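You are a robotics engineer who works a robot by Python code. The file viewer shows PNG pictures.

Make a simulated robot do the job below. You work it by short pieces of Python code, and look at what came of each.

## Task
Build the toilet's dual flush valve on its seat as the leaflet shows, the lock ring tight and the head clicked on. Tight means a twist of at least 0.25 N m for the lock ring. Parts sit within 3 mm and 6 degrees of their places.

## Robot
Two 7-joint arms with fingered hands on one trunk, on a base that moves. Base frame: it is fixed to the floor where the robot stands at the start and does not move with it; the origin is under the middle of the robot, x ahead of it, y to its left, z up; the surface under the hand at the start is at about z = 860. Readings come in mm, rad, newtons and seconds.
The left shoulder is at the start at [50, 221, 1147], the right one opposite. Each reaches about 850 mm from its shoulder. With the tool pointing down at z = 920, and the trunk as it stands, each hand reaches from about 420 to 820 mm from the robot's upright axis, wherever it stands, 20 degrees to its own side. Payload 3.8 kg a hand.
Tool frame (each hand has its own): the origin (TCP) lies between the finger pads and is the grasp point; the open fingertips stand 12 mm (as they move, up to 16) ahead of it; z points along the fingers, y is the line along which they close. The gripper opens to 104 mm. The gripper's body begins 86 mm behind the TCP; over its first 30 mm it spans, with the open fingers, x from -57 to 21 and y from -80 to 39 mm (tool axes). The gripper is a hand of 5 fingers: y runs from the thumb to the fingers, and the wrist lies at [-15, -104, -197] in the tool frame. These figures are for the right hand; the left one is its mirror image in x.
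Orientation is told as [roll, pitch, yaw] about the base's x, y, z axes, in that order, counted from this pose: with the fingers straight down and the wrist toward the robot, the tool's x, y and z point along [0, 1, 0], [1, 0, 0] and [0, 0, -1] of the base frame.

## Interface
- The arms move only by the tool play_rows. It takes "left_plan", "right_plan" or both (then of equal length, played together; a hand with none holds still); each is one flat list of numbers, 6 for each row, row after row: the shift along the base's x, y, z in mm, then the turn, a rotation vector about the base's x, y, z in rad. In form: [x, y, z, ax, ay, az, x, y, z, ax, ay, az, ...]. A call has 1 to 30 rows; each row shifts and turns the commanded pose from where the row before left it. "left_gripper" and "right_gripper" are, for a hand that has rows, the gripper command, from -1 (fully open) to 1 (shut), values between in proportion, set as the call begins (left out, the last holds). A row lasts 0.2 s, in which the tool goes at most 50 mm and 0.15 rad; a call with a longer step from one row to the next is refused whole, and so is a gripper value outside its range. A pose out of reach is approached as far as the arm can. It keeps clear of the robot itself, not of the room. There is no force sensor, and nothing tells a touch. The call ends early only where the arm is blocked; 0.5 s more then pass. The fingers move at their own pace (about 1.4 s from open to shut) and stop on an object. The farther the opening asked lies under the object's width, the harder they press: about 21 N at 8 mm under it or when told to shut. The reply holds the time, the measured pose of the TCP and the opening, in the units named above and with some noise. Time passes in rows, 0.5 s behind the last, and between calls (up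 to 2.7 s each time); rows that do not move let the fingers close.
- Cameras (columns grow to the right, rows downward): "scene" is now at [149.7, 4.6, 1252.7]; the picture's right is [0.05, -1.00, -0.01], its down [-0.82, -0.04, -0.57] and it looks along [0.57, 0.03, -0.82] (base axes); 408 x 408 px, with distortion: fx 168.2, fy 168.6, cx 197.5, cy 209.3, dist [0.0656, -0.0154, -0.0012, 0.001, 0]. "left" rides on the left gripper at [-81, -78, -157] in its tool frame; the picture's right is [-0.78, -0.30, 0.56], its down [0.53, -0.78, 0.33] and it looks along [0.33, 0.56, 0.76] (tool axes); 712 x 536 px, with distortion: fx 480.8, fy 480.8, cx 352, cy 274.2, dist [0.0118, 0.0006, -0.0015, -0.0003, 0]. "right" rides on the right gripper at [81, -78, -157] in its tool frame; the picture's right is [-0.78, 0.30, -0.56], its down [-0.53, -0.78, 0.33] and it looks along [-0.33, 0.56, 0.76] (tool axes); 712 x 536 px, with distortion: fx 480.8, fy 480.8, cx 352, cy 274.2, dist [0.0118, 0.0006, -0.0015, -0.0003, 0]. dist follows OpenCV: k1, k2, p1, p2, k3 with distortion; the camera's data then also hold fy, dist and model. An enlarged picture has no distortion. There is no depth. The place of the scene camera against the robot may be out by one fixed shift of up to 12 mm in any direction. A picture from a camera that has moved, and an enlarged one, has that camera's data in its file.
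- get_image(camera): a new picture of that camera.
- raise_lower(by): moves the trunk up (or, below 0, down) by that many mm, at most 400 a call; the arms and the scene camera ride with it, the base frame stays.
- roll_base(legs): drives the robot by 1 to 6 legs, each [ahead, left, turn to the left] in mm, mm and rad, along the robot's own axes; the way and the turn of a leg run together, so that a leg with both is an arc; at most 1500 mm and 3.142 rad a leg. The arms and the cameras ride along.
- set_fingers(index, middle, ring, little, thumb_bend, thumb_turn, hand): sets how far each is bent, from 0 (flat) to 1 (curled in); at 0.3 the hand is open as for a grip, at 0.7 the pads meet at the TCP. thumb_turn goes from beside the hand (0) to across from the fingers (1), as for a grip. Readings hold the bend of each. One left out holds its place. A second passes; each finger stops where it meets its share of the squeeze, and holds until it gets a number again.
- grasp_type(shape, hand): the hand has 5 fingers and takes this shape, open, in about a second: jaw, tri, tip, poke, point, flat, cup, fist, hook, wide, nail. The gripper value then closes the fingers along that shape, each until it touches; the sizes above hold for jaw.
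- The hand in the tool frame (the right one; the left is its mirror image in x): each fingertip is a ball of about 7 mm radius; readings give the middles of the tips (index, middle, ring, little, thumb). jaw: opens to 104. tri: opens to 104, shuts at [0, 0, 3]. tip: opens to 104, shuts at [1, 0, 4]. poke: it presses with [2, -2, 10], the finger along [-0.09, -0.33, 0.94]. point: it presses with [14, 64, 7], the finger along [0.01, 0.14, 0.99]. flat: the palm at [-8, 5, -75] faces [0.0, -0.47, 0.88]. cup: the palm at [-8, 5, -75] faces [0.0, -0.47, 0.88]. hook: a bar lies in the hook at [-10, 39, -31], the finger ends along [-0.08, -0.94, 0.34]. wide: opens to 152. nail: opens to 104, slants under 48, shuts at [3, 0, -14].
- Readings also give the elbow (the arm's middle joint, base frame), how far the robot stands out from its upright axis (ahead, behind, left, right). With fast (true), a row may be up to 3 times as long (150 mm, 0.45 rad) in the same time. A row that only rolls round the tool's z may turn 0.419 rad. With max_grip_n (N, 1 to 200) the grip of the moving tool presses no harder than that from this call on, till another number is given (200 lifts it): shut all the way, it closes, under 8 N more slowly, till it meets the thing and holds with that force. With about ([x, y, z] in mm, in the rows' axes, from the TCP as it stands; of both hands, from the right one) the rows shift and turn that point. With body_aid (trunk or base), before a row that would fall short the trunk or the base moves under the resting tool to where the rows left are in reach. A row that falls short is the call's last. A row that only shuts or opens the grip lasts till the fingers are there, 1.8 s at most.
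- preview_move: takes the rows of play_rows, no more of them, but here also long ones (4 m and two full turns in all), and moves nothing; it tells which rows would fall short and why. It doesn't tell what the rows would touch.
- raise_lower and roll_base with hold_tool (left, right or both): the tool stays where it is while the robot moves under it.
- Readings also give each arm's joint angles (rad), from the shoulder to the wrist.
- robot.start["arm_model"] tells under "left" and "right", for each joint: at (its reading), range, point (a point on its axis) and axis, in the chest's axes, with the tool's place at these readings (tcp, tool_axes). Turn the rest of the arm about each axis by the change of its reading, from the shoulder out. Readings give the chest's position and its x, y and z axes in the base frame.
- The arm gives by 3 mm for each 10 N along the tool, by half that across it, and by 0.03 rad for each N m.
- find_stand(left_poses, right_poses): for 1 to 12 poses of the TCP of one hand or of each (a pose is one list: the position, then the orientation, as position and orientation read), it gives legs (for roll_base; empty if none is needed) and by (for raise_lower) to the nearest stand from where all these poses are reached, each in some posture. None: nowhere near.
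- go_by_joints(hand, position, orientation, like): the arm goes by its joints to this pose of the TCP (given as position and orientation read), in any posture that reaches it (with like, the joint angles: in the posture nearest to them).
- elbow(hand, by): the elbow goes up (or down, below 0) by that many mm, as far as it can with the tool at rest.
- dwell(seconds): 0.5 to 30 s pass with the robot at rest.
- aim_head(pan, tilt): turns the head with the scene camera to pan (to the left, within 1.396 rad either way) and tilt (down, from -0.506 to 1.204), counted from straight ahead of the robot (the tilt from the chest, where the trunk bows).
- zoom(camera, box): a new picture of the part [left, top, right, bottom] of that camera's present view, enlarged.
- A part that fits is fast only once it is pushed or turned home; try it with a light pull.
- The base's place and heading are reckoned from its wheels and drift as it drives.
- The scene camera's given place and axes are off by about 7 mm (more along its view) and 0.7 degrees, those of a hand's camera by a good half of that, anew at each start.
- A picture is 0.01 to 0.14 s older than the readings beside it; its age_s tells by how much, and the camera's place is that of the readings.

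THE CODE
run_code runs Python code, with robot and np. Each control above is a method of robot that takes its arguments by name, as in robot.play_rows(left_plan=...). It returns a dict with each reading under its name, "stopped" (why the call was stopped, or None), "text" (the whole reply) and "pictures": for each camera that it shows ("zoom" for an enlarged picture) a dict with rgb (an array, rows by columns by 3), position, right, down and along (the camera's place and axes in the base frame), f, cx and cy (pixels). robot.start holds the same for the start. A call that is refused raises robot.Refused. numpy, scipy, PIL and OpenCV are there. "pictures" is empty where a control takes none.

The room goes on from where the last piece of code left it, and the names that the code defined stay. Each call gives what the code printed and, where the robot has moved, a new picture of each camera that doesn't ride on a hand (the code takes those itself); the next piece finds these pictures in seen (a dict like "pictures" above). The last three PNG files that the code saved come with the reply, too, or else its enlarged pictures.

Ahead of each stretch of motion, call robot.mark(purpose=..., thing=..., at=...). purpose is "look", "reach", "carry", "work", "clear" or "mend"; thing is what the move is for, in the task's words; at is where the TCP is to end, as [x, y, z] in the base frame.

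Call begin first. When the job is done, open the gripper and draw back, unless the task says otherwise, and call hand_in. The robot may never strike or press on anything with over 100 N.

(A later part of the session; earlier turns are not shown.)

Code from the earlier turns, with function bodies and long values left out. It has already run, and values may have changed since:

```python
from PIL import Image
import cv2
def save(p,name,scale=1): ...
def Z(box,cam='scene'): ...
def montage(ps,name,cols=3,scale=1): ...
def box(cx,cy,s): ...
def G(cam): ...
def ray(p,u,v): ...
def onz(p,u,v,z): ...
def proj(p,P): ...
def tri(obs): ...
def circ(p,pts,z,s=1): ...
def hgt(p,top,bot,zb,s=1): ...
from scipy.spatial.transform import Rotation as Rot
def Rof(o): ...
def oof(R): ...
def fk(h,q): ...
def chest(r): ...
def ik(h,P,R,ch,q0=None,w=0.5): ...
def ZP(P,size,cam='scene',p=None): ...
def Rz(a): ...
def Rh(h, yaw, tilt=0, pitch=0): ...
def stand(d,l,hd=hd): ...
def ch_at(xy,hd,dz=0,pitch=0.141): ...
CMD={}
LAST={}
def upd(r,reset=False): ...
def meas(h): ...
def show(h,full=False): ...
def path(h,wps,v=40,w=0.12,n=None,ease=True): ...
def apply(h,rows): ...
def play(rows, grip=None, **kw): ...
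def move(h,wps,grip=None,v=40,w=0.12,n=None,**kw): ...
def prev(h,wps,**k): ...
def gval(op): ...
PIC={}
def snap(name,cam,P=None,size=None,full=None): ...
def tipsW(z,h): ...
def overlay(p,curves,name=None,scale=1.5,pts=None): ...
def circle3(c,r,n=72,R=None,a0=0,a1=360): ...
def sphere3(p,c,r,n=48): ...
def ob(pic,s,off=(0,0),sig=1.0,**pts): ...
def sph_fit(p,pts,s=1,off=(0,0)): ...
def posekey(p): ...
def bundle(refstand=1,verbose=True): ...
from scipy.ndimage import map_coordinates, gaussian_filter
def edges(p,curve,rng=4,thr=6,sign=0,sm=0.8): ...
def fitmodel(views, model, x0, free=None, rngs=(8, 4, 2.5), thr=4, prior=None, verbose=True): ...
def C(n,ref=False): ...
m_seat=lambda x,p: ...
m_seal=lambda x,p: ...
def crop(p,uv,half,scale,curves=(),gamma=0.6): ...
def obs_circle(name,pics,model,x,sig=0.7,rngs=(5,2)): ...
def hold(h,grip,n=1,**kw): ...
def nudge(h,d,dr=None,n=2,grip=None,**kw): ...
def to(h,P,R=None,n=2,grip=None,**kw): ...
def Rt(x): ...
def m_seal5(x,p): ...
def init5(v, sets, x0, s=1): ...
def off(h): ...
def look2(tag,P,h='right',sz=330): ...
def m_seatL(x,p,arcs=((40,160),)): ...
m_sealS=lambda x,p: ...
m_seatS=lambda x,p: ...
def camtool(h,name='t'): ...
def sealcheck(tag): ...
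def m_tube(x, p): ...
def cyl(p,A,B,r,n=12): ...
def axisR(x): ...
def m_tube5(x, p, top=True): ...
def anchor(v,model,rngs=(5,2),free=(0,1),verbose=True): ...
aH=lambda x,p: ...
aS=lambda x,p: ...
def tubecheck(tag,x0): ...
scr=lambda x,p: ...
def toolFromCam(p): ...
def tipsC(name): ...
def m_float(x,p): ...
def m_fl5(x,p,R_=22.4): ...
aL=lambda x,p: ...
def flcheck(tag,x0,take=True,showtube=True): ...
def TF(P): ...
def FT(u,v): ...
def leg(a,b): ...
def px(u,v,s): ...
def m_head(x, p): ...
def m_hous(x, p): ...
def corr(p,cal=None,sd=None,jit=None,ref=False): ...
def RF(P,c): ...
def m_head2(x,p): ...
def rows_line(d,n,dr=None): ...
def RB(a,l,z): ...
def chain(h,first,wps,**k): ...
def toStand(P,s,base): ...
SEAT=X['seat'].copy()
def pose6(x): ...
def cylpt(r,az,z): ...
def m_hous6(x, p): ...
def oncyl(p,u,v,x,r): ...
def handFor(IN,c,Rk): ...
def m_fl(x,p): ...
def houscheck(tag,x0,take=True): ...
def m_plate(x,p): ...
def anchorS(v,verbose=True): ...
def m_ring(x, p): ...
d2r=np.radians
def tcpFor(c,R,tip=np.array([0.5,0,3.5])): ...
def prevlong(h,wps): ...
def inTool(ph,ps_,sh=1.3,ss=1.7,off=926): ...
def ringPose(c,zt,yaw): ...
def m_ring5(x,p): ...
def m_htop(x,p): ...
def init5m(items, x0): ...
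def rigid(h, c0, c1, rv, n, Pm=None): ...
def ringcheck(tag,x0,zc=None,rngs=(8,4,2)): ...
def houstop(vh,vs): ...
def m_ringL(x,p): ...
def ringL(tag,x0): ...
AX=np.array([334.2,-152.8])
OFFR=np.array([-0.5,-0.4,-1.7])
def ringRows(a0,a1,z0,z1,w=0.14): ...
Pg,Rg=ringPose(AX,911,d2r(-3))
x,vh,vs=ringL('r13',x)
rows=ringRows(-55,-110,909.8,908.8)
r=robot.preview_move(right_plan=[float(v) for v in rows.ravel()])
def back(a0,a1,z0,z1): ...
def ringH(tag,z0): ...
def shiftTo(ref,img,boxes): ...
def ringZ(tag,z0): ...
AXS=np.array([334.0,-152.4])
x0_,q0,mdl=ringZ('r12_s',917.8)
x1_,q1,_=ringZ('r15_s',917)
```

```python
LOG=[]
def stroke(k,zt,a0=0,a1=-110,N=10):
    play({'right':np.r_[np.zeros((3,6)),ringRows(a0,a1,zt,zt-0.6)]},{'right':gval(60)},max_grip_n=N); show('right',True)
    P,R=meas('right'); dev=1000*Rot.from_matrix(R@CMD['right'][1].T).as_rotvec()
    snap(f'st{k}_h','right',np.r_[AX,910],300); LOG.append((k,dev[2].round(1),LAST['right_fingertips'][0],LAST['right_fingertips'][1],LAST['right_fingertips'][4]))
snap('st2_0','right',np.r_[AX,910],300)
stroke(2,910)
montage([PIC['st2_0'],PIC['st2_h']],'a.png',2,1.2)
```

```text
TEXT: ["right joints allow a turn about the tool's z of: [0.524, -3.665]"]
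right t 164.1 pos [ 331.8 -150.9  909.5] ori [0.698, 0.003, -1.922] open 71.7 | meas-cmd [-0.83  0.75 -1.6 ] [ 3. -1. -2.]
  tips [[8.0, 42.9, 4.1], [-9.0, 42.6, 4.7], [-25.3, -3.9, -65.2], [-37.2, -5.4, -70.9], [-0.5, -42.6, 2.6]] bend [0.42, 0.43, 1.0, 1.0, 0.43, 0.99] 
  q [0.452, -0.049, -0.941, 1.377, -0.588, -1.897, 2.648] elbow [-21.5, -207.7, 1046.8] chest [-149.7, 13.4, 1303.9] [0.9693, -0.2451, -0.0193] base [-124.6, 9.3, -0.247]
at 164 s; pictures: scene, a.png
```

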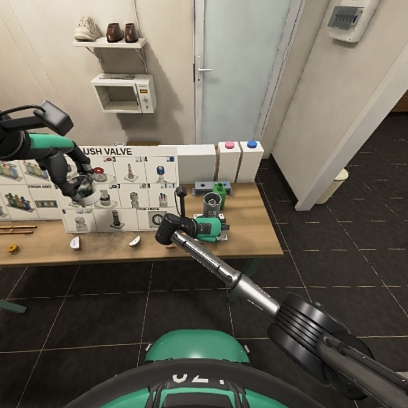

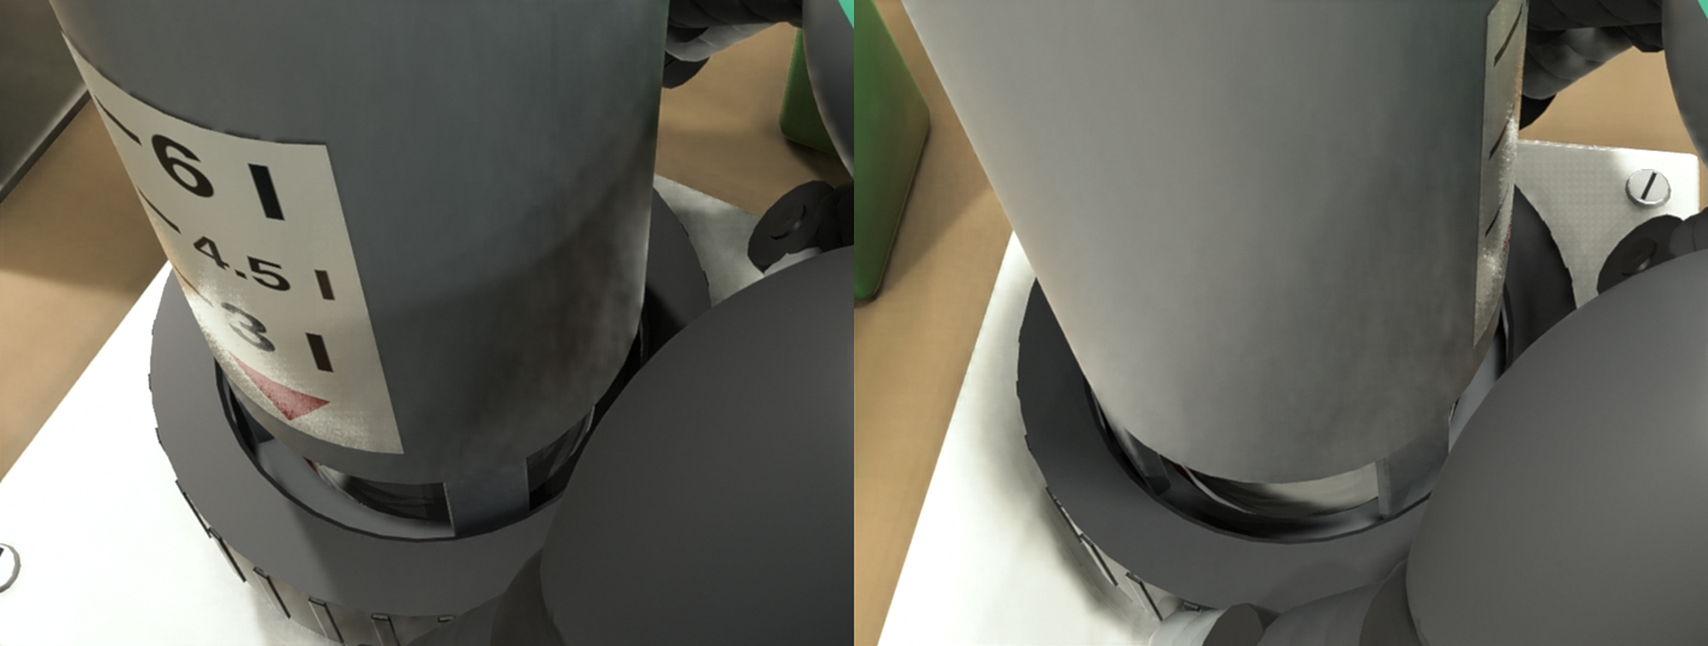

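```python
def resist():
    k,dz,ti,tm,tt=LOG[-1]; return abs(dz)>9 or abs(ti[0]-8.6)>2.6 or abs(tm[0]+9.2)>2.6 or abs(tt[0])>2.6
ZT=916.49; ims=[]
for k in (3,4,5):
    back(-110,0,CMD['right'][0][2]+OFFR[2],ZT-0.6-6.5)
    snap(f'z{k}','scene',SEAT+[-20,4,0],36); xz,_,_=ringZ(f'z{k}',ZT-0.6); ZT=xz[2]
    snap(f'st{k}_0','right',np.r_[AX,910],300)
    stroke(k,ZT-6.5); ims+=[PIC[f'st{k}_0'],PIC[f'st{k}_h']]
    if resist(): print('RESIST'); break
montage([np.asarray(i['rgb'])[240:,:450] for i in ims],'a.png',2,1.3); print(LOG)
```

```text
TEXT: ["right joints allow a turn about the tool's z of: [0.0, 0.0]"]
right t 168.8 pos [ 333.4 -154.8  911. ] ori [0.699, -0.004, -0.005] open 91.3 | meas-cmd [-1.3  -0.2  -0.09] [ 1. -4. -5.]
z3 ring top [ 334.   -152.65  915.84] shifts [(-0.25, 1.25, 0.99), (0.0, 1.25, 0.99), (-0.5, 1.25, 0.99)]
TEXT: ["right joints allow a turn about the tool's z of: [0.524, -3.665]"]
right t 173.4 pos [ 331.3 -151.3  909.9] ori [0.698, -0.005, -1.918] open 68.4 | meas-cmd [-1.33  0.35 -0.54] [-5.  2.  2.]
  tips [[8.2, 41.6, 4.1], [-8.5, 42.2, 4.0], [-25.4, -3.8, -65.9], [-37.0, -5.2, -71.4], [0.1, -43.7, 3.0]] bend [0.43, 0.43, 1.0, 1.0, 0.45, 0.99] 
  q [0.469, -0.033, -0.967, 1.377, -0.56, -1.908, 2.658] elbow [-18.4, -213.5, 1050.0] chest [-149.6, 13.6, 1303.1] [0.9693, -0.2451, -0.0195] base [-124.7, 9.4, -0.247]
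TEXT: ["right joints allow a turn about the tool's z of: [0.0, 0.0]"]
right t 178.7 pos [ 332.9 -155.1  911.3] ori [0.692, -0.004, 0.001] open 91.1 | meas-cmd [-1.8  -0.5   0.86] [-6. -4.  1.]
z4 ring top [ 334.   -152.7   915.29] shifts [(0.0, 1.5, 1.0), (0.0, 1.25, 1.0), (-0.25, 1.5, 0.99)]
TEXT: ["right joints allow a turn about the tool's z of: [0.524, -3.665]"]
right t 183.4 pos [ 330.8 -150.4  910.5] ori [0.701, -0.004, -1.917] open 72.6 | meas-cmd [-1.83  1.25  0.61] [-5. -1.  3.]
  tips [[7.9, 42.7, 5.4], [-8.9, 43.0, 4.3], [-25.2, -4.6, -66.4], [-37.4, -5.9, -71.2], [1.3, -44.2, 3.8]] bend [0.42, 0.43, 1.0, 1.0, 0.43, 0.99] 
  q [0.473, -0.028, -0.976, 1.381, -0.552, -1.908, 2.667] elbow [-18.6, -216.8, 1053.3] chest [-149.6, 13.4, 1304.1] [0.9693, -0.2451, -0.0193] base [-124.6, 9.3, -0.247]
TEXT: ["right joints allow a turn about the tool's z of: [0.0, 0.0]"]
right t 188.1 pos [ 335.  -155.5  909.6] ori [0.702, -0.005, 0.0] open 92.7 | meas-cmd [ 0.3  -0.9  -0.29] [ 4. -5.  0.]
z5 ring top [ 334.   -152.71  914.76] shifts [(0.25, 0.25, 1.0), (0.25, 0.25, 0.99), (0.25, 0.25, 0.99)]
TEXT: ["right joints allow a turn about the tool's z of: [0.524, -3.665]"]
right t 192.9 pos [ 330.7 -151.   909.1] ori [0.695, -0.004, -1.921] open 73.3 | meas-cmd [-1.93  0.65 -0.26] [-3.  4. -1.]
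  tips [[8.2, 43.6, 4.6], [-8.5, 42.3, 4.3], [-25.0, -4.1, -64.9], [-36.8, -5.7, -69.9], [-0.8, -44.2, 2.9]] bend [0.42, 0.43, 1.0, 1.0, 0.43, 0.99] 
  q [0.461, -0.04, -0.956, 1.377, -0.571, -1.906, 2.655] elbow [-19.6, -208.1, 1048.7] chest [-149.5, 15.2, 1303.8] [0.9693, -0.2451, -0.0192] base [-124.6, 9.4, -0.247]
[(2, np.float64(-2.1), [8.0, 42.9, 4.1], [-9.0, 42.6, 4.7], [-0.5, -42.6, 2.6]), (3, np.float64(1.9), [8.2, 41.6, 4.1], [-8.5, 42.2, 4.0], [0.1, -43.7, 3.0]), (4, np.float64(2.9), [7.9, 42.7, 5.4], [-8.9, 43.0, 4.3], [1.3, -44.2, 3.8]), (5, np.float64(-1.1), [8.2, 43.6, 4.6], [-8.5, 42.3, 4.3], [-0.8, -44.2, 2.9])]
at 193 s; pictures: scene, a.png
```

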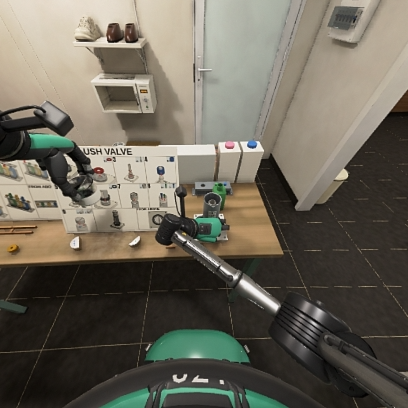

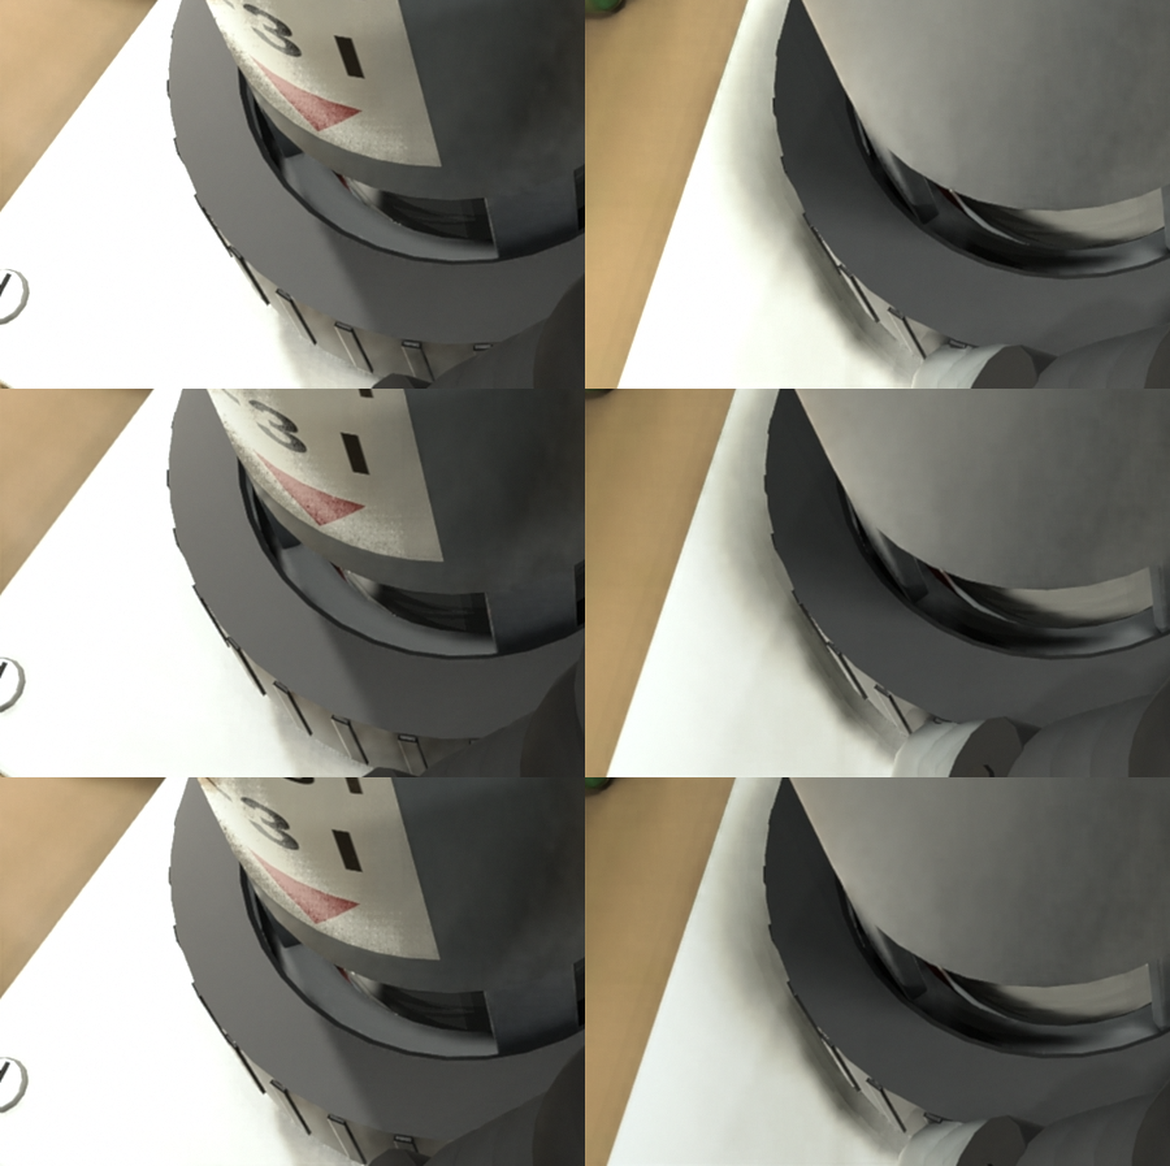

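```python
ims=[]
for k in (6,7,8):
    back(-110,0,CMD['right'][0][2]+OFFR[2],ZT-0.6-7)
    snap(f'z{k}','scene',SEAT+[-20,4,0],36); xz,_,_=ringZ(f'z{k}',ZT-0.6); dz=ZT-xz[2]; ZT=xz[2]
    if dz<0.35: print('SANK ONLY',dz); break
    snap(f'st{k}_0','right',np.r_[AX,910],300)
    stroke(k,ZT-7); ims+=[PIC[f'st{k}_0'],PIC[f'st{k}_h']]
    if resist(): print('RESIST'); break
if ims: montage([np.asarray(i['rgb'])[240:,:450] for i in ims],'a.png',2,1.3)
print(LOG[-3:]); print(LAST['left_opening'],LAST['left_fingertips'])
```

```text
TEXT: ["right joints allow a turn about the tool's z of: [0.0, 0.0]"]
right t 197.6 pos [ 333.3 -155.2  911.4] ori [0.693, -0.005, -0.002] open 91.1 | meas-cmd [-1.4  -0.6   2.54] [-5. -5. -2.]
z6 ring top [ 334.   -152.65  914.08] shifts [(0.0, 1.75, 0.99), (0.0, 1.5, 1.0), (-0.5, 1.75, 0.99)]
TEXT: ["right joints allow a turn about the tool's z of: [0.524, -3.665]"]
right t 202.3 pos [ 328.7 -150.6  910.2] ori [0.695, -0.001, -1.92] open 72.2 | meas-cmd [-3.93  1.05  2.02] [ 0.  3. -0.]
  tips [[8.3, 41.4, 4.2], [-9.0, 41.7, 3.8], [-25.3, -5.6, -64.4], [-37.0, -5.3, -71.1], [-0.2, -43.9, 3.2]] bend [0.43, 0.43, 1.0, 1.0, 0.42, 0.99] 
  q [0.468, -0.031, -0.967, 1.382, -0.553, -1.909, 2.66] elbow [-19.4, -211.2, 1048.1] chest [-150.2, 13.5, 1304.4] [0.9693, -0.245, -0.0191] base [-124.6, 9.4, -0.247]
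TEXT: ["right joints allow a turn about the tool's z of: [0.0, 0.0]"]
right t 207.1 pos [ 332.8 -155.1  909.8] ori [0.699, -0.002, 0.001] open 91.7 | meas-cmd [-1.9  -0.5   1.62] [ 1. -2.  1.]
z7 ring top [ 334.   -152.65  913.36] shifts [(0.0, 0.0, 1.0), (0.0, 0.0, 1.0), (-0.25, 0.0, 0.99)]
TEXT: ["right joints allow a turn about the tool's z of: [0.524, -3.665]"]
right t 211.8 pos [ 331.4 -149.6  910.6] ori [0.697, -0.003, -1.919] open 72.8 | meas-cmd [-1.23  2.05  3.14] [-2.  2.  1.]
  tips [[9.0, 42.5, 3.7], [-8.8, 42.3, 4.2], [-24.5, -4.8, -64.8], [-37.3, -5.7, -71.2], [-0.4, -44.3, 3.0]] bend [0.43, 0.43, 1.0, 1.0, 0.42, 0.99] 
  q [0.466, -0.035, -0.965, 1.379, -0.56, -1.906, 2.662] elbow [-20.6, -212.0, 1048.7] chest [-149.7, 13.5, 1304.4] [0.9693, -0.2452, -0.0195] base [-124.6, 9.3, -0.247]
TEXT: ["right joints allow a turn about the tool's z of: [0.0, 0.0]"]
right t 216.5 pos [ 331.5 -156.2  908.7] ori [0.695, 0.001, -0.004] open 92.3 | meas-cmd [-3.2  -1.6   1.24] [-3.  1. -4.]
z8 ring top [ 334.   -152.68  912.8 ] shifts [(0.25, 9.0, 0.99), (0.25, 9.25, 0.99), (0.5, 8.75, 0.99)]
TEXT: ["right joints allow a turn about the tool's z of: [0.524, -3.665]"]
right t 221.2 pos [ 330.3 -152.1  910.4] ori [0.695, -0.004, -1.919] open 71.6 | meas-cmd [-2.33 -0.45  3.5 ] [-3.  4.  1.]
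  tips [[9.0, 41.4, 4.1], [-8.4, 41.6, 3.9], [-24.6, -3.8, -66.5], [-36.9, -5.8, -69.9], [0.4, -44.7, 2.7]] bend [0.43, 0.44, 1.0, 1.0, 0.42, 0.99] 
  q [0.459, -0.035, -0.958, 1.384, -0.567, -1.906, 2.651] elbow [-21.9, -211.0, 1047.6] chest [-149.1, 14.0, 1304.3] [0.9693, -0.2451, -0.0196] base [-124.7, 9.4, -0.247]
[(6, np.float64(-0.1), [8.3, 41.4, 4.2], [-9.0, 41.7, 3.8], [-0.2, -43.9, 3.2]), (7, np.float64(0.9), [9.0, 42.5, 3.7], [-8.8, 42.3, 4.2], [-0.4, -44.3, 3.0]), (8, np.float64(0.9), [9.0, 41.4, 4.1], [-8.4, 41.6, 3.9], [0.4, -44.7, 2.7])]
46.3 [[-9.4, 27.9, 3.8], [8.6, 27.7, 2.7], [25.8, -3.8, -65.7], [37.1, -4.5, -70.3], [-1.2, -35.6, 2.4]]
at 221 s; pictures: scene, a.png
```

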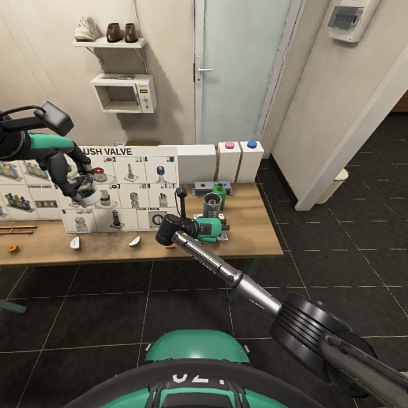

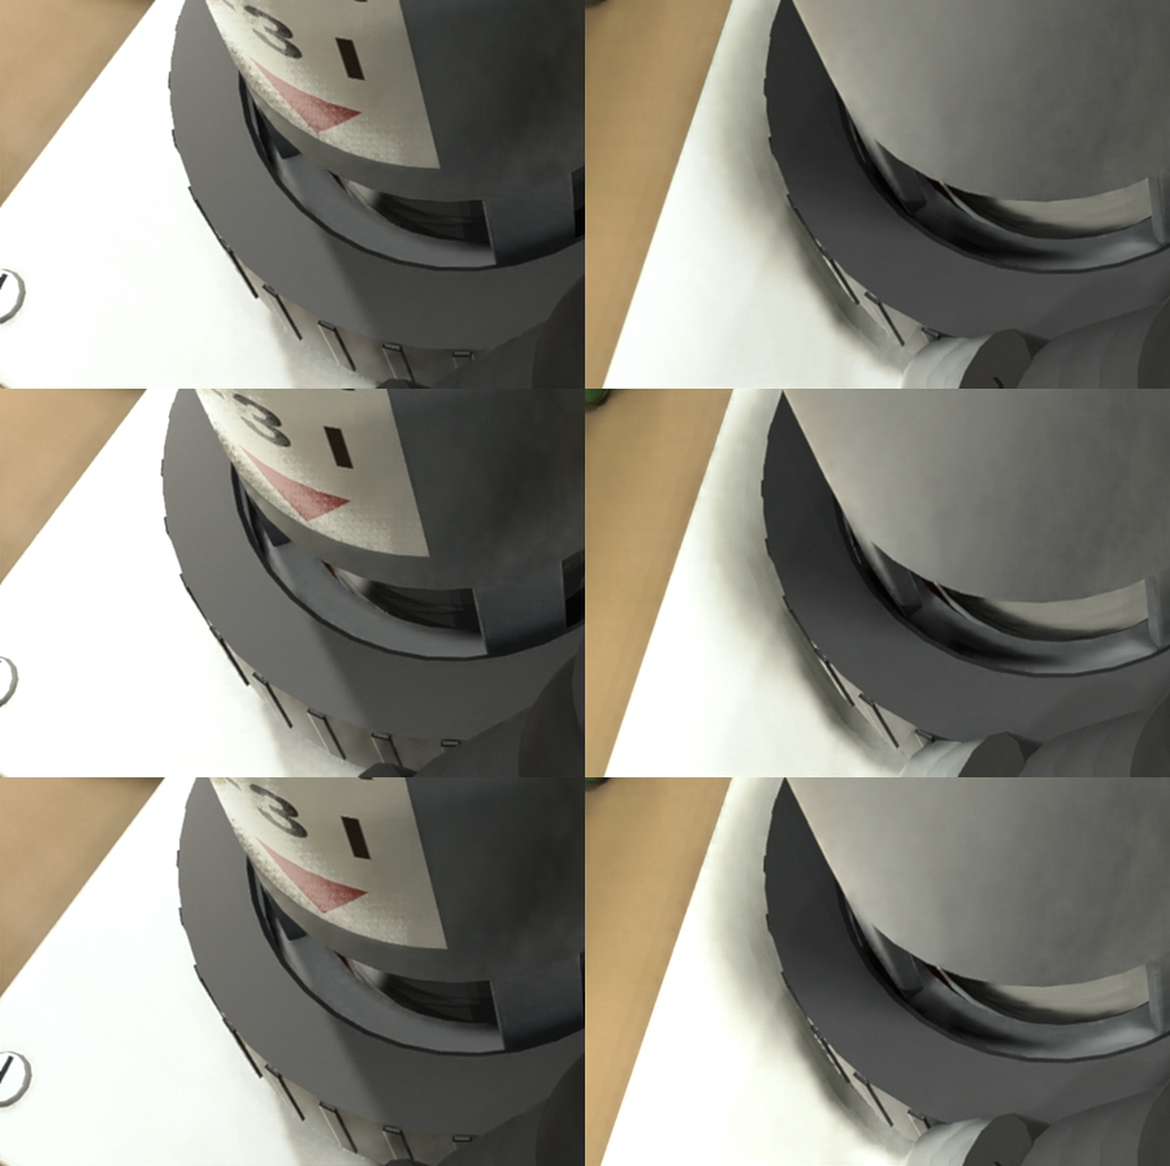

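```python
OFFR=np.array([-2.0,-0.3,1.8]); ims=[]
for k in (9,10,11):
    back(-110,0,CMD['right'][0][2]+OFFR[2],ZT-0.6-6.5)
    snap(f'z{k}','scene',SEAT+[-20,4,0],36); xz,_,_=ringZ(f'z{k}',ZT-0.6); dz=ZT-xz[2]; ZT=xz[2]
    if dz<0.35: print('SANK ONLY',dz); break
    snap(f'st{k}_0','right',np.r_[AX,910],300)
    stroke(k,ZT-6.5); ims+=[PIC[f'st{k}_0'],PIC[f'st{k}_h']]
    if resist(): print('RESIST'); break
if ims: montage([np.asarray(i['rgb'])[240:,:450] for i in ims],'a.png',2,1.3)
print(LOG[-3:])
```

```text
TEXT: ["right joints allow a turn about the tool's z of: [0.0, 0.0]"]
right t 225.9 pos [ 336.  -155.6  906.6] ori [0.697, -0.001, -0.001] open 92.5 | meas-cmd [-0.2 -0.9  2.7] [-1. -1. -1.]
z9 ring top [ 334.   -152.69  912.17] shifts [(0.0, -0.5, 0.99), (0.0, -0.5, 0.99), (0.0, -0.75, 0.99)]
TEXT: ["right joints allow a turn about the tool's z of: [0.524, -3.665]"]
right t 230.6 pos [ 331.2 -150.3  907. ] ori [0.697, -0.002, -1.925] open 71.9 | meas-cmd [-2.93  1.45  3.73] [-1.  2. -5.]
  tips [[7.8, 43.2, 4.6], [-9.8, 41.2, 3.2], [-25.5, -3.7, -65.9], [-36.4, -6.4, -71.0], [-1.0, -44.3, 3.1]] bend [0.43, 0.43, 1.0, 1.0, 0.42, 0.99] 
  q [0.475, -0.031, -0.976, 1.37, -0.545, -1.908, 2.676] elbow [-16.4, -213.0, 1047.3] chest [-149.1, 13.4, 1303.6] [0.9693, -0.2451, -0.0197] base [-124.6, 9.4, -0.247]
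TEXT: ["right joints allow a turn about the tool's z of: [0.0, 0.0]"]
right t 235.4 pos [ 334.2 -157.   906.8] ori [0.694, -0.002, -0.001] open 91.0 | meas-cmd [-2.   -2.3   3.53] [-4. -2. -1.]
z10 ring top [ 334.   -152.7   911.62] shifts [(-0.75, 8.0, 0.99), (-0.75, 8.0, 0.99), (-0.75, 7.5, 0.99)]
TEXT: ["right joints allow a turn about the tool's z of: [0.524, -3.665]"]
right t 240.3 pos [ 330.7 -151.   907.4] ori [0.696, -0.003, -1.923] open 71.7 | meas-cmd [-3.43  0.75  4.68] [-2.  3. -3.]
  tips [[9.1, 42.8, 3.7], [-9.4, 42.2, 3.0], [-25.1, -4.0, -66.6], [-37.1, -4.9, -70.1], [-1.1, -43.2, 2.8]] bend [0.43, 0.43, 1.0, 1.0, 0.42, 0.99] 
  q [0.475, -0.033, -0.974, 1.368, -0.545, -1.909, 2.674] elbow [-16.2, -213.3, 1046.8] chest [-149.4, 13.6, 1302.8] [0.9693, -0.2451, -0.0193] base [-124.7, 9.3, -0.247]
TEXT: ["right joints allow a turn about the tool's z of: [0.0, 0.0]"]
right t 245.1 pos [ 333.8 -154.9  907.4] ori [0.697, 0.0, -0.004] open 90.6 | meas-cmd [-2.4  -0.2   4.68] [-1.  0. -4.]
z11 ring top [ 334.   -152.71  910.89] shifts [(0.25, 0.0, 0.99), (0.5, 0.0, 0.99), (0.25, 0.0, 0.99)]
TEXT: ["right joints allow a turn about the tool's z of: [0.524, -3.665]"]
right t 249.8 pos [ 329.8 -150.   906.7] ori [0.7, 0.002, -1.911] open 70.2 | meas-cmd [-4.33  1.75  4.71] [ 1. -2.  9.]
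  tips [[8.2, 42.2, 2.9], [-9.7, 42.7, 3.4], [-26.2, -4.5, -66.4], [-37.5, -5.3, -71.2], [0.3, -44.3, 2.6]] bend [0.43, 0.43, 1.0, 1.0, 0.44, 0.99] 
  q [0.468, -0.021, -0.977, 1.388, -0.546, -1.901, 2.669] elbow [-19.7, -217.0, 1047.2] chest [-149.0, 13.9, 1303.2] [0.9693, -0.2451, -0.0194] base [-124.6, 9.4, -0.247]
[(9, np.float64(-5.1), [7.8, 43.2, 4.6], [-9.8, 41.2, 3.2], [-1.0, -44.3, 3.1]), (10, np.float64(-3.1), [9.1, 42.8, 3.7], [-9.4, 42.2, 3.0], [-1.1, -43.2, 2.8]), (11, np.float64(8.9), [8.2, 42.2, 2.9], [-9.7, 42.7, 3.4], [0.3, -44.3, 2.6])]
at 250 s; pictures: scene, a.png
```

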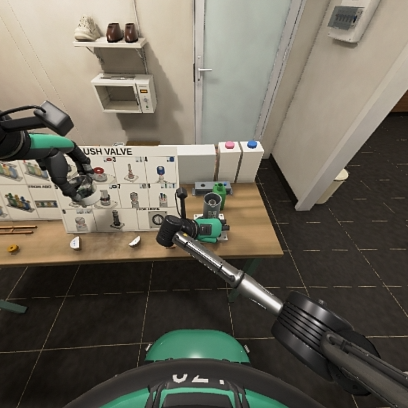

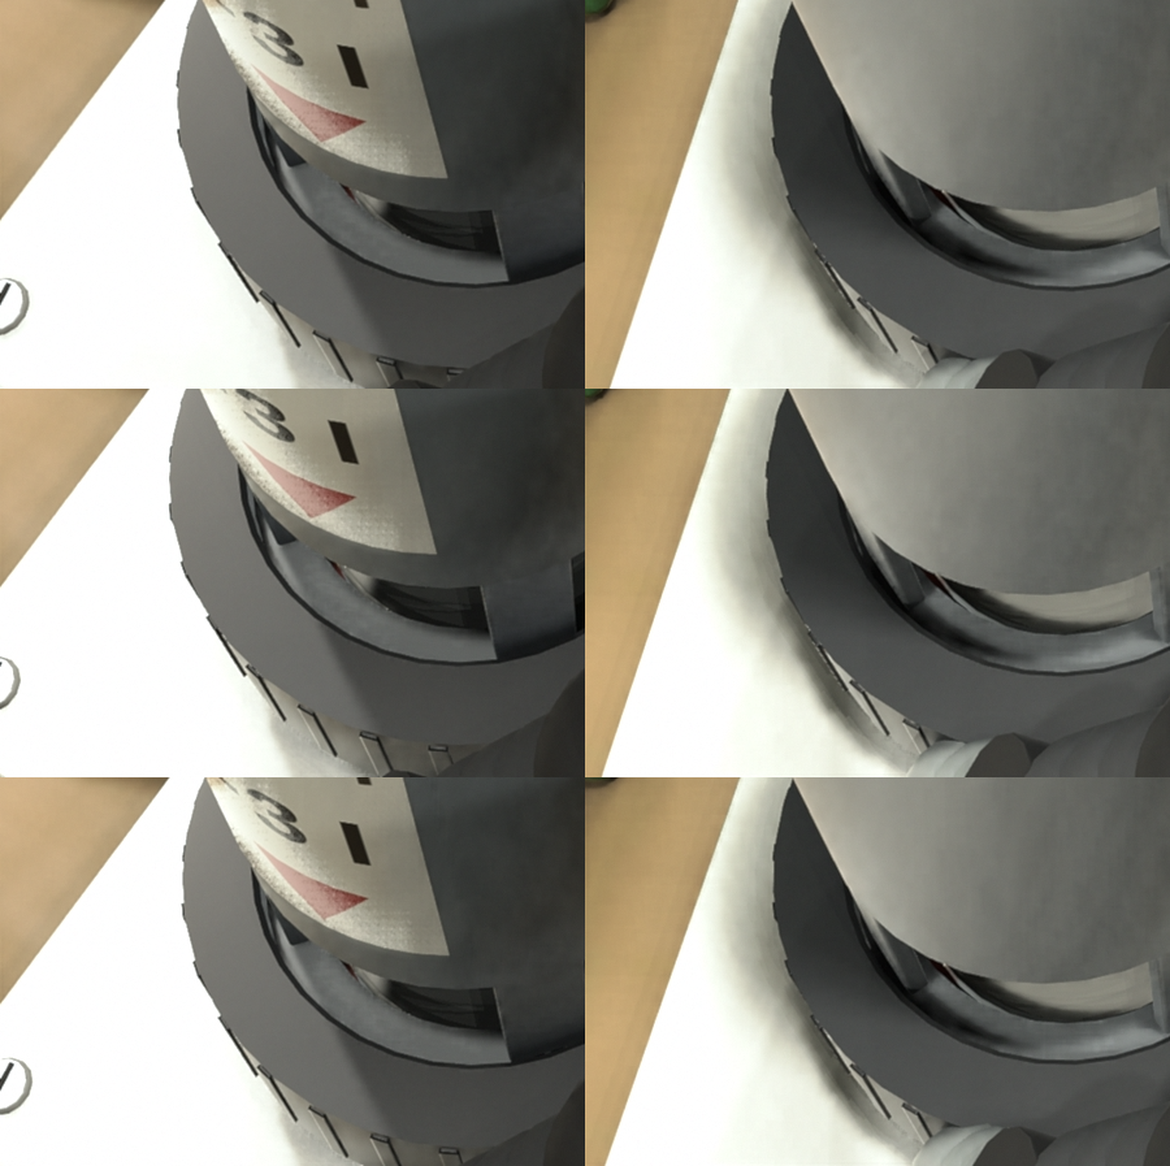

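```python
_play=play
def play(rows,grip=None,**kw):
    q=np.array([0.1]*3+[0.001]*3)
    for h in rows:
        v=np.array(rows[h],float).reshape(-1,6); c=np.round(np.cumsum(v,0)/q)*q; rows[h]=np.round(np.diff(np.r_[np.zeros((1,6)),c],axis=0),4)
    return _play(rows,grip,**kw)
OFFR=np.array([-2.8,-0.3,4.7]); ims=[]
k=12
back(-110,0,CMD['right'][0][2]+OFFR[2],ZT-0.6-6.0)
snap(f'z{k}','scene',SEAT+[-20,4,0],36); xz,_,_=ringZ(f'z{k}',ZT-0.6); dz=ZT-xz[2]; ZT=xz[2]; print('sank',dz)
snap(f'st{k}_0','right',np.r_[AX,910],300)
if dz>0.45:
    stroke(k,ZT-6.0,0,-55); ims+=[PIC[f'st{k}_0'],PIC[f'st{k}_h']]
    montage([np.asarray(i['rgb'])[240:,:450] for i in ims],'a.png',2,1.8)
print(LOG[-1:])
```

```text
TEXT: ["right joints allow a turn about the tool's z of: [0.0, -1.571]"]
right t 254.7 pos [ 333.9 -154.7  904.5] ori [0.697, 0.001, -0.001] open 93.9 | meas-cmd [-3.13  0.05  4.91] [-1.  1. -1.]
z12 ring top [ 334.   -152.74  910.92] shifts [(0.5, 8.75, 0.99), (0.5, 8.75, 0.99), (0.0, 8.5, 0.99)]
sank -0.034905228124785026
[(11, np.float64(8.9), [8.2, 42.2, 2.9], [-9.7, 42.7, 3.4], [0.3, -44.3, 2.6])]
at 255 s; pictures: scene, 520_zoom.png, 522_zoom.png
```

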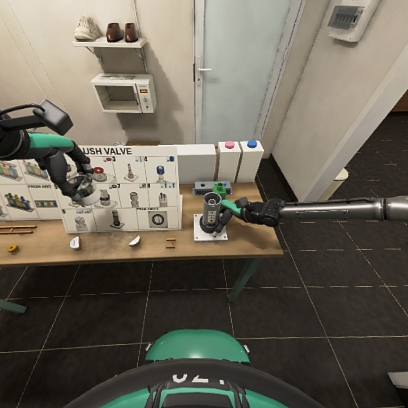

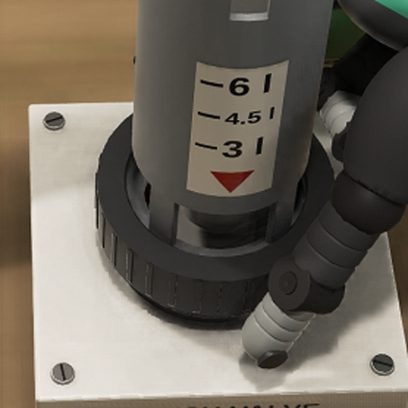

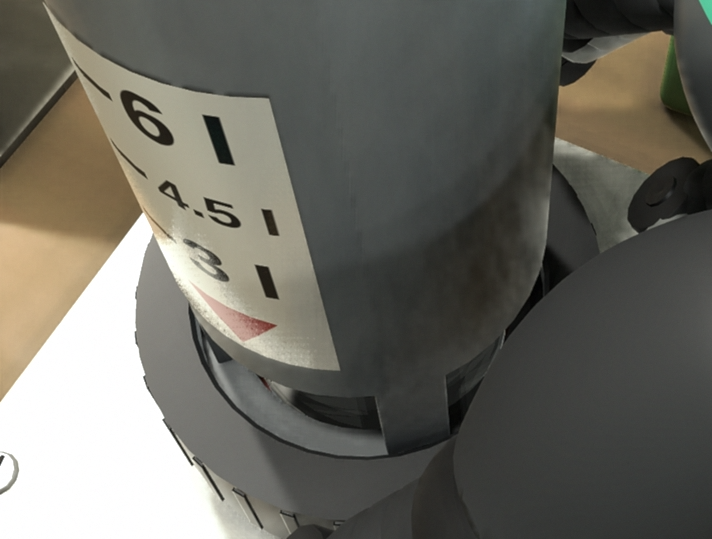

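```python
def ribs(tag):
    v=C(tag); sh=shiftTo(PIC['r12_s'],PIC[tag],[((40,100,68,126),20),((46,348,80,380),20)]); d=np.mean([s[:2] for s in sh],0)
    v0=C('r12_s'); q=dict(v0,rgb=v['rgb'],cx=v0['cx']+d[0],cy=v0['cy']+d[1])
    az=np.radians(np.arange(95,165,0.25)); img=np.asarray(v['rgb']).astype(float).mean(2); rows=[]
    for z in np.arange(908,895,-0.25):
        uv=proj(q,np.c_[334+38.8*np.cos(az),-152.7+38.8*np.sin(az),0*az+z]); rows.append(map_coordinates(img,[uv[:,1],uv[:,0]],order=1))
    return np.array(rows)
def hand_dev(): 
    P,R=meas('right'); return 1000*Rot.from_matrix(R@CMD['right'][1].T).as_rotvec()[2]
hold('right',gval(58),max_grip_n=18); d0=hand_dev()
snap('t0_s','scene',SEAT+[-20,4,0],36)
play({'right':ringRows(0,-12,ZT-6,ZT-6,w=0.06)}); show('right',True); d1=hand_dev()
snap('t1_s','scene',SEAT+[-20,4,0],36)
print('give mrad',d0,d1,'torque ~',(d1-d0)/30)
U=[ribs(t) for t in('z10','z11','z12','t0_s','t1_s')]
im=np.vstack([np.r_[np.clip((u-20)*4,0,255),np.full((3,u.shape[1]),255)] for u in U]).astype(np.uint8)
Image.fromarray(im).resize((im.shape[1]*4,im.shape[0]*3),Image.BICUBIC).save('a.png')
```

```text
TEXT: ["right joints allow a turn about the tool's z of: [0.0, -1.571]"]
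right t 256.2 pos [ 334.4 -155.1  906. ] ori [0.697, 0.0, -0.001] open 77.4 | meas-cmd [-2.63 -0.35  6.41] [-1.  0. -1.]
  tips [[8.7, 41.9, 3.8], [-9.0, 41.4, 3.7], [-25.1, -7.2, -62.8], [-36.0, -6.8, -66.8], [0.2, -43.9, 4.7]] bend [0.43, 0.44, 1.0, 1.0, 0.37, 0.99] 
  q [1.443, 0.726, -2.142, 1.592, 1.299, 0.003, 1.065] elbow [15.2, -438.5, 1250.2] chest [-149.5, 12.9, 1302.1] [0.9693, -0.2451, -0.0203] base [-124.6, 9.4, -0.247]
TEXT: ["right joints allow a turn about the tool's z of: [2.967, -2.094]"]
right t 257.6 pos [ 333.  -155.3  906.2] ori [0.693, 0.0, -0.188] open 76.8 | meas-cmd [-3.53 -0.65  6.01] [-5.  1. 22.]
  tips [[10.0, 42.1, 3.7], [-8.4, 42.4, 4.2], [-25.5, -4.0, -66.2], [-36.4, -4.9, -69.4], [-2.9, -42.9, 3.6]] bend [0.43, 0.43, 1.0, 1.0, 0.39, 1.0] 
  q [0.88, 0.833, -1.433, 1.702, 0.681, -0.372, 1.375] elbow [-47.9, -439.1, 1165.3] chest [-150.1, 13.1, 1303.6] [0.9693, -0.2451, -0.0192] base [-124.7, 9.4, -0.247]
give mrad -1.1378226847982964 21.862129215786833 torque ~ 0.7666650633528377
at 258 s; pictures: scene, a.png
```

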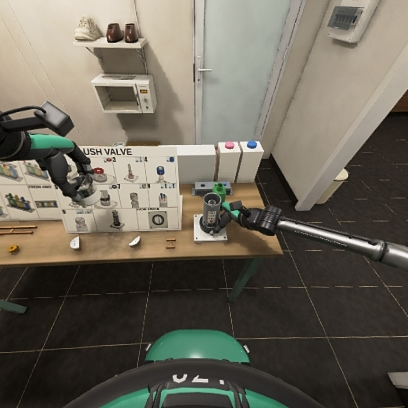

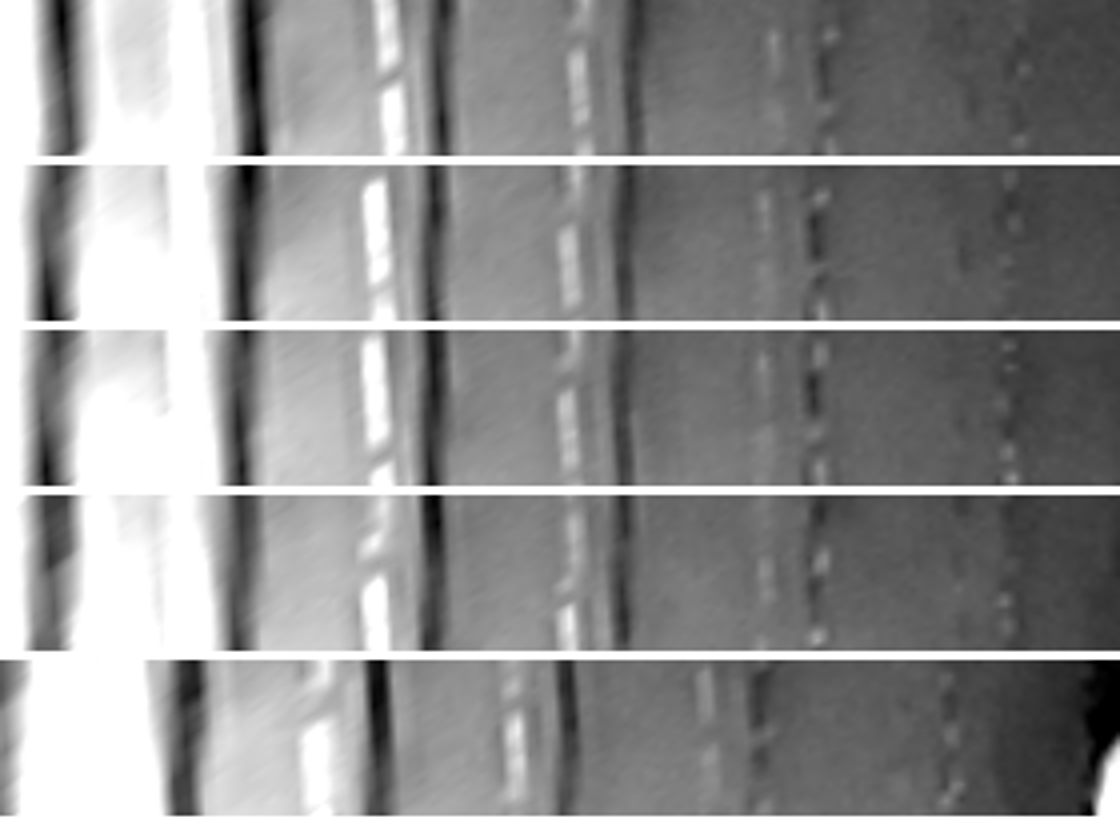

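```python
robot.mark(purpose='clear',thing='the black lock ring',at=[370,-460,1060])
P,R=CMD['right']; a_=Rz(d2r(-12))@[0,1,0]
rows=chain('right',np.zeros((2,6)),[(P-a_*25+[0,0,25],None),(P-a_*110+[0,0,100],Rh('right',d2r(-15),d2r(25))),(np.array([370,-460,1060])-OFFR,Rh('right',d2r(-20)))])
play({'right':rows},{'right':gval(92)}); show('right',True)
CMD['right']=meas('right')
snap('t2_s','scene',SEAT+[-20,4,0],36); ringZ('t2_s',910.8)
U=[ribs(t) for t in('t0_s','t1_s','t2_s')]
im=np.vstack([np.r_[np.clip((u-20)*4,0,255),np.full((3,u.shape[1]),255)] for u in U]).astype(np.uint8)
Image.fromarray(im).resize((im.shape[1]*3,im.shape[0]*2),Image.BICUBIC).save('c.png')
show('left',True)
a=snap('E_s_head','scene',meas('left')[0]-[0,0,18],60); b=snap('E_l_head','left',meas('left')[0]-[0,0,10],330); c=snap('E_s_hous2','scene',np.r_[SEAT[:2],960],68)
montage([overlay(b,[],scale=1.3),overlay(a,[],scale=1.7)],'a.png',2); save(c,'b.png',2)
```

```text
TEXT: ["right joints allow a turn about the tool's z of: [1.92, -1.396]"]
right t 261.8 pos [ 368.7 -460.5 1060.5] ori [-0.001, -0.002, -0.349] open 94.0 | meas-cmd [-4.13 -0.75  5.21] [-1. -1.  1.]
  tips [[8.7, 53.4, 3.6], [-8.9, 52.2, 3.8], [-25.1, -6.9, -56.4], [-35.8, -8.3, -62.1], [-0.8, -54.3, 2.2]] bend [0.34, 0.35, 0.95, 0.96, 0.33, 0.98] 
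  q [1.384, 1.045, -1.421, 1.524, 1.07, -1.007, 0.695] elbow [-59.0, -483.9, 1274.2] chest [-149.3, 12.9, 1304.2] [0.9693, -0.2451, -0.0194] base [-124.7, 9.4, -0.247]
t2_s ring top [ 334.   -152.67  910.95] shifts [(-0.25, -0.25, 0.99), (-0.25, -0.5, 0.99), (-1.5, -0.25, 0.89)]
left t 261.8 pos [ 330.7  162.6 1149.5] ori [0.002, 0.001, -0.15] open 46.0 | meas-cmd [ 0.   0.3 -1.3] [0. 0. 0.]
  tips [[-8.1, 27.7, 4.2], [9.8, 27.8, 3.3], [25.8, -3.8, -65.7], [37.1, -4.5, -70.3], [0.6, -36.0, 3.2]] bend [0.54, 0.54, 1.0, 1.0, 0.51, 1.0] 
  q [0.675, 1.321, -0.449, 2.368, 1.044, -1.508, 0.965] elbow [83.3, 469.4, 1253.4] chest [-149.3, 12.9, 1304.2] [0.9693, -0.2451, -0.0194] base [-124.7, 9.4, -0.247]
at 262 s; pictures: scene, c.png, a.png, b.png
```

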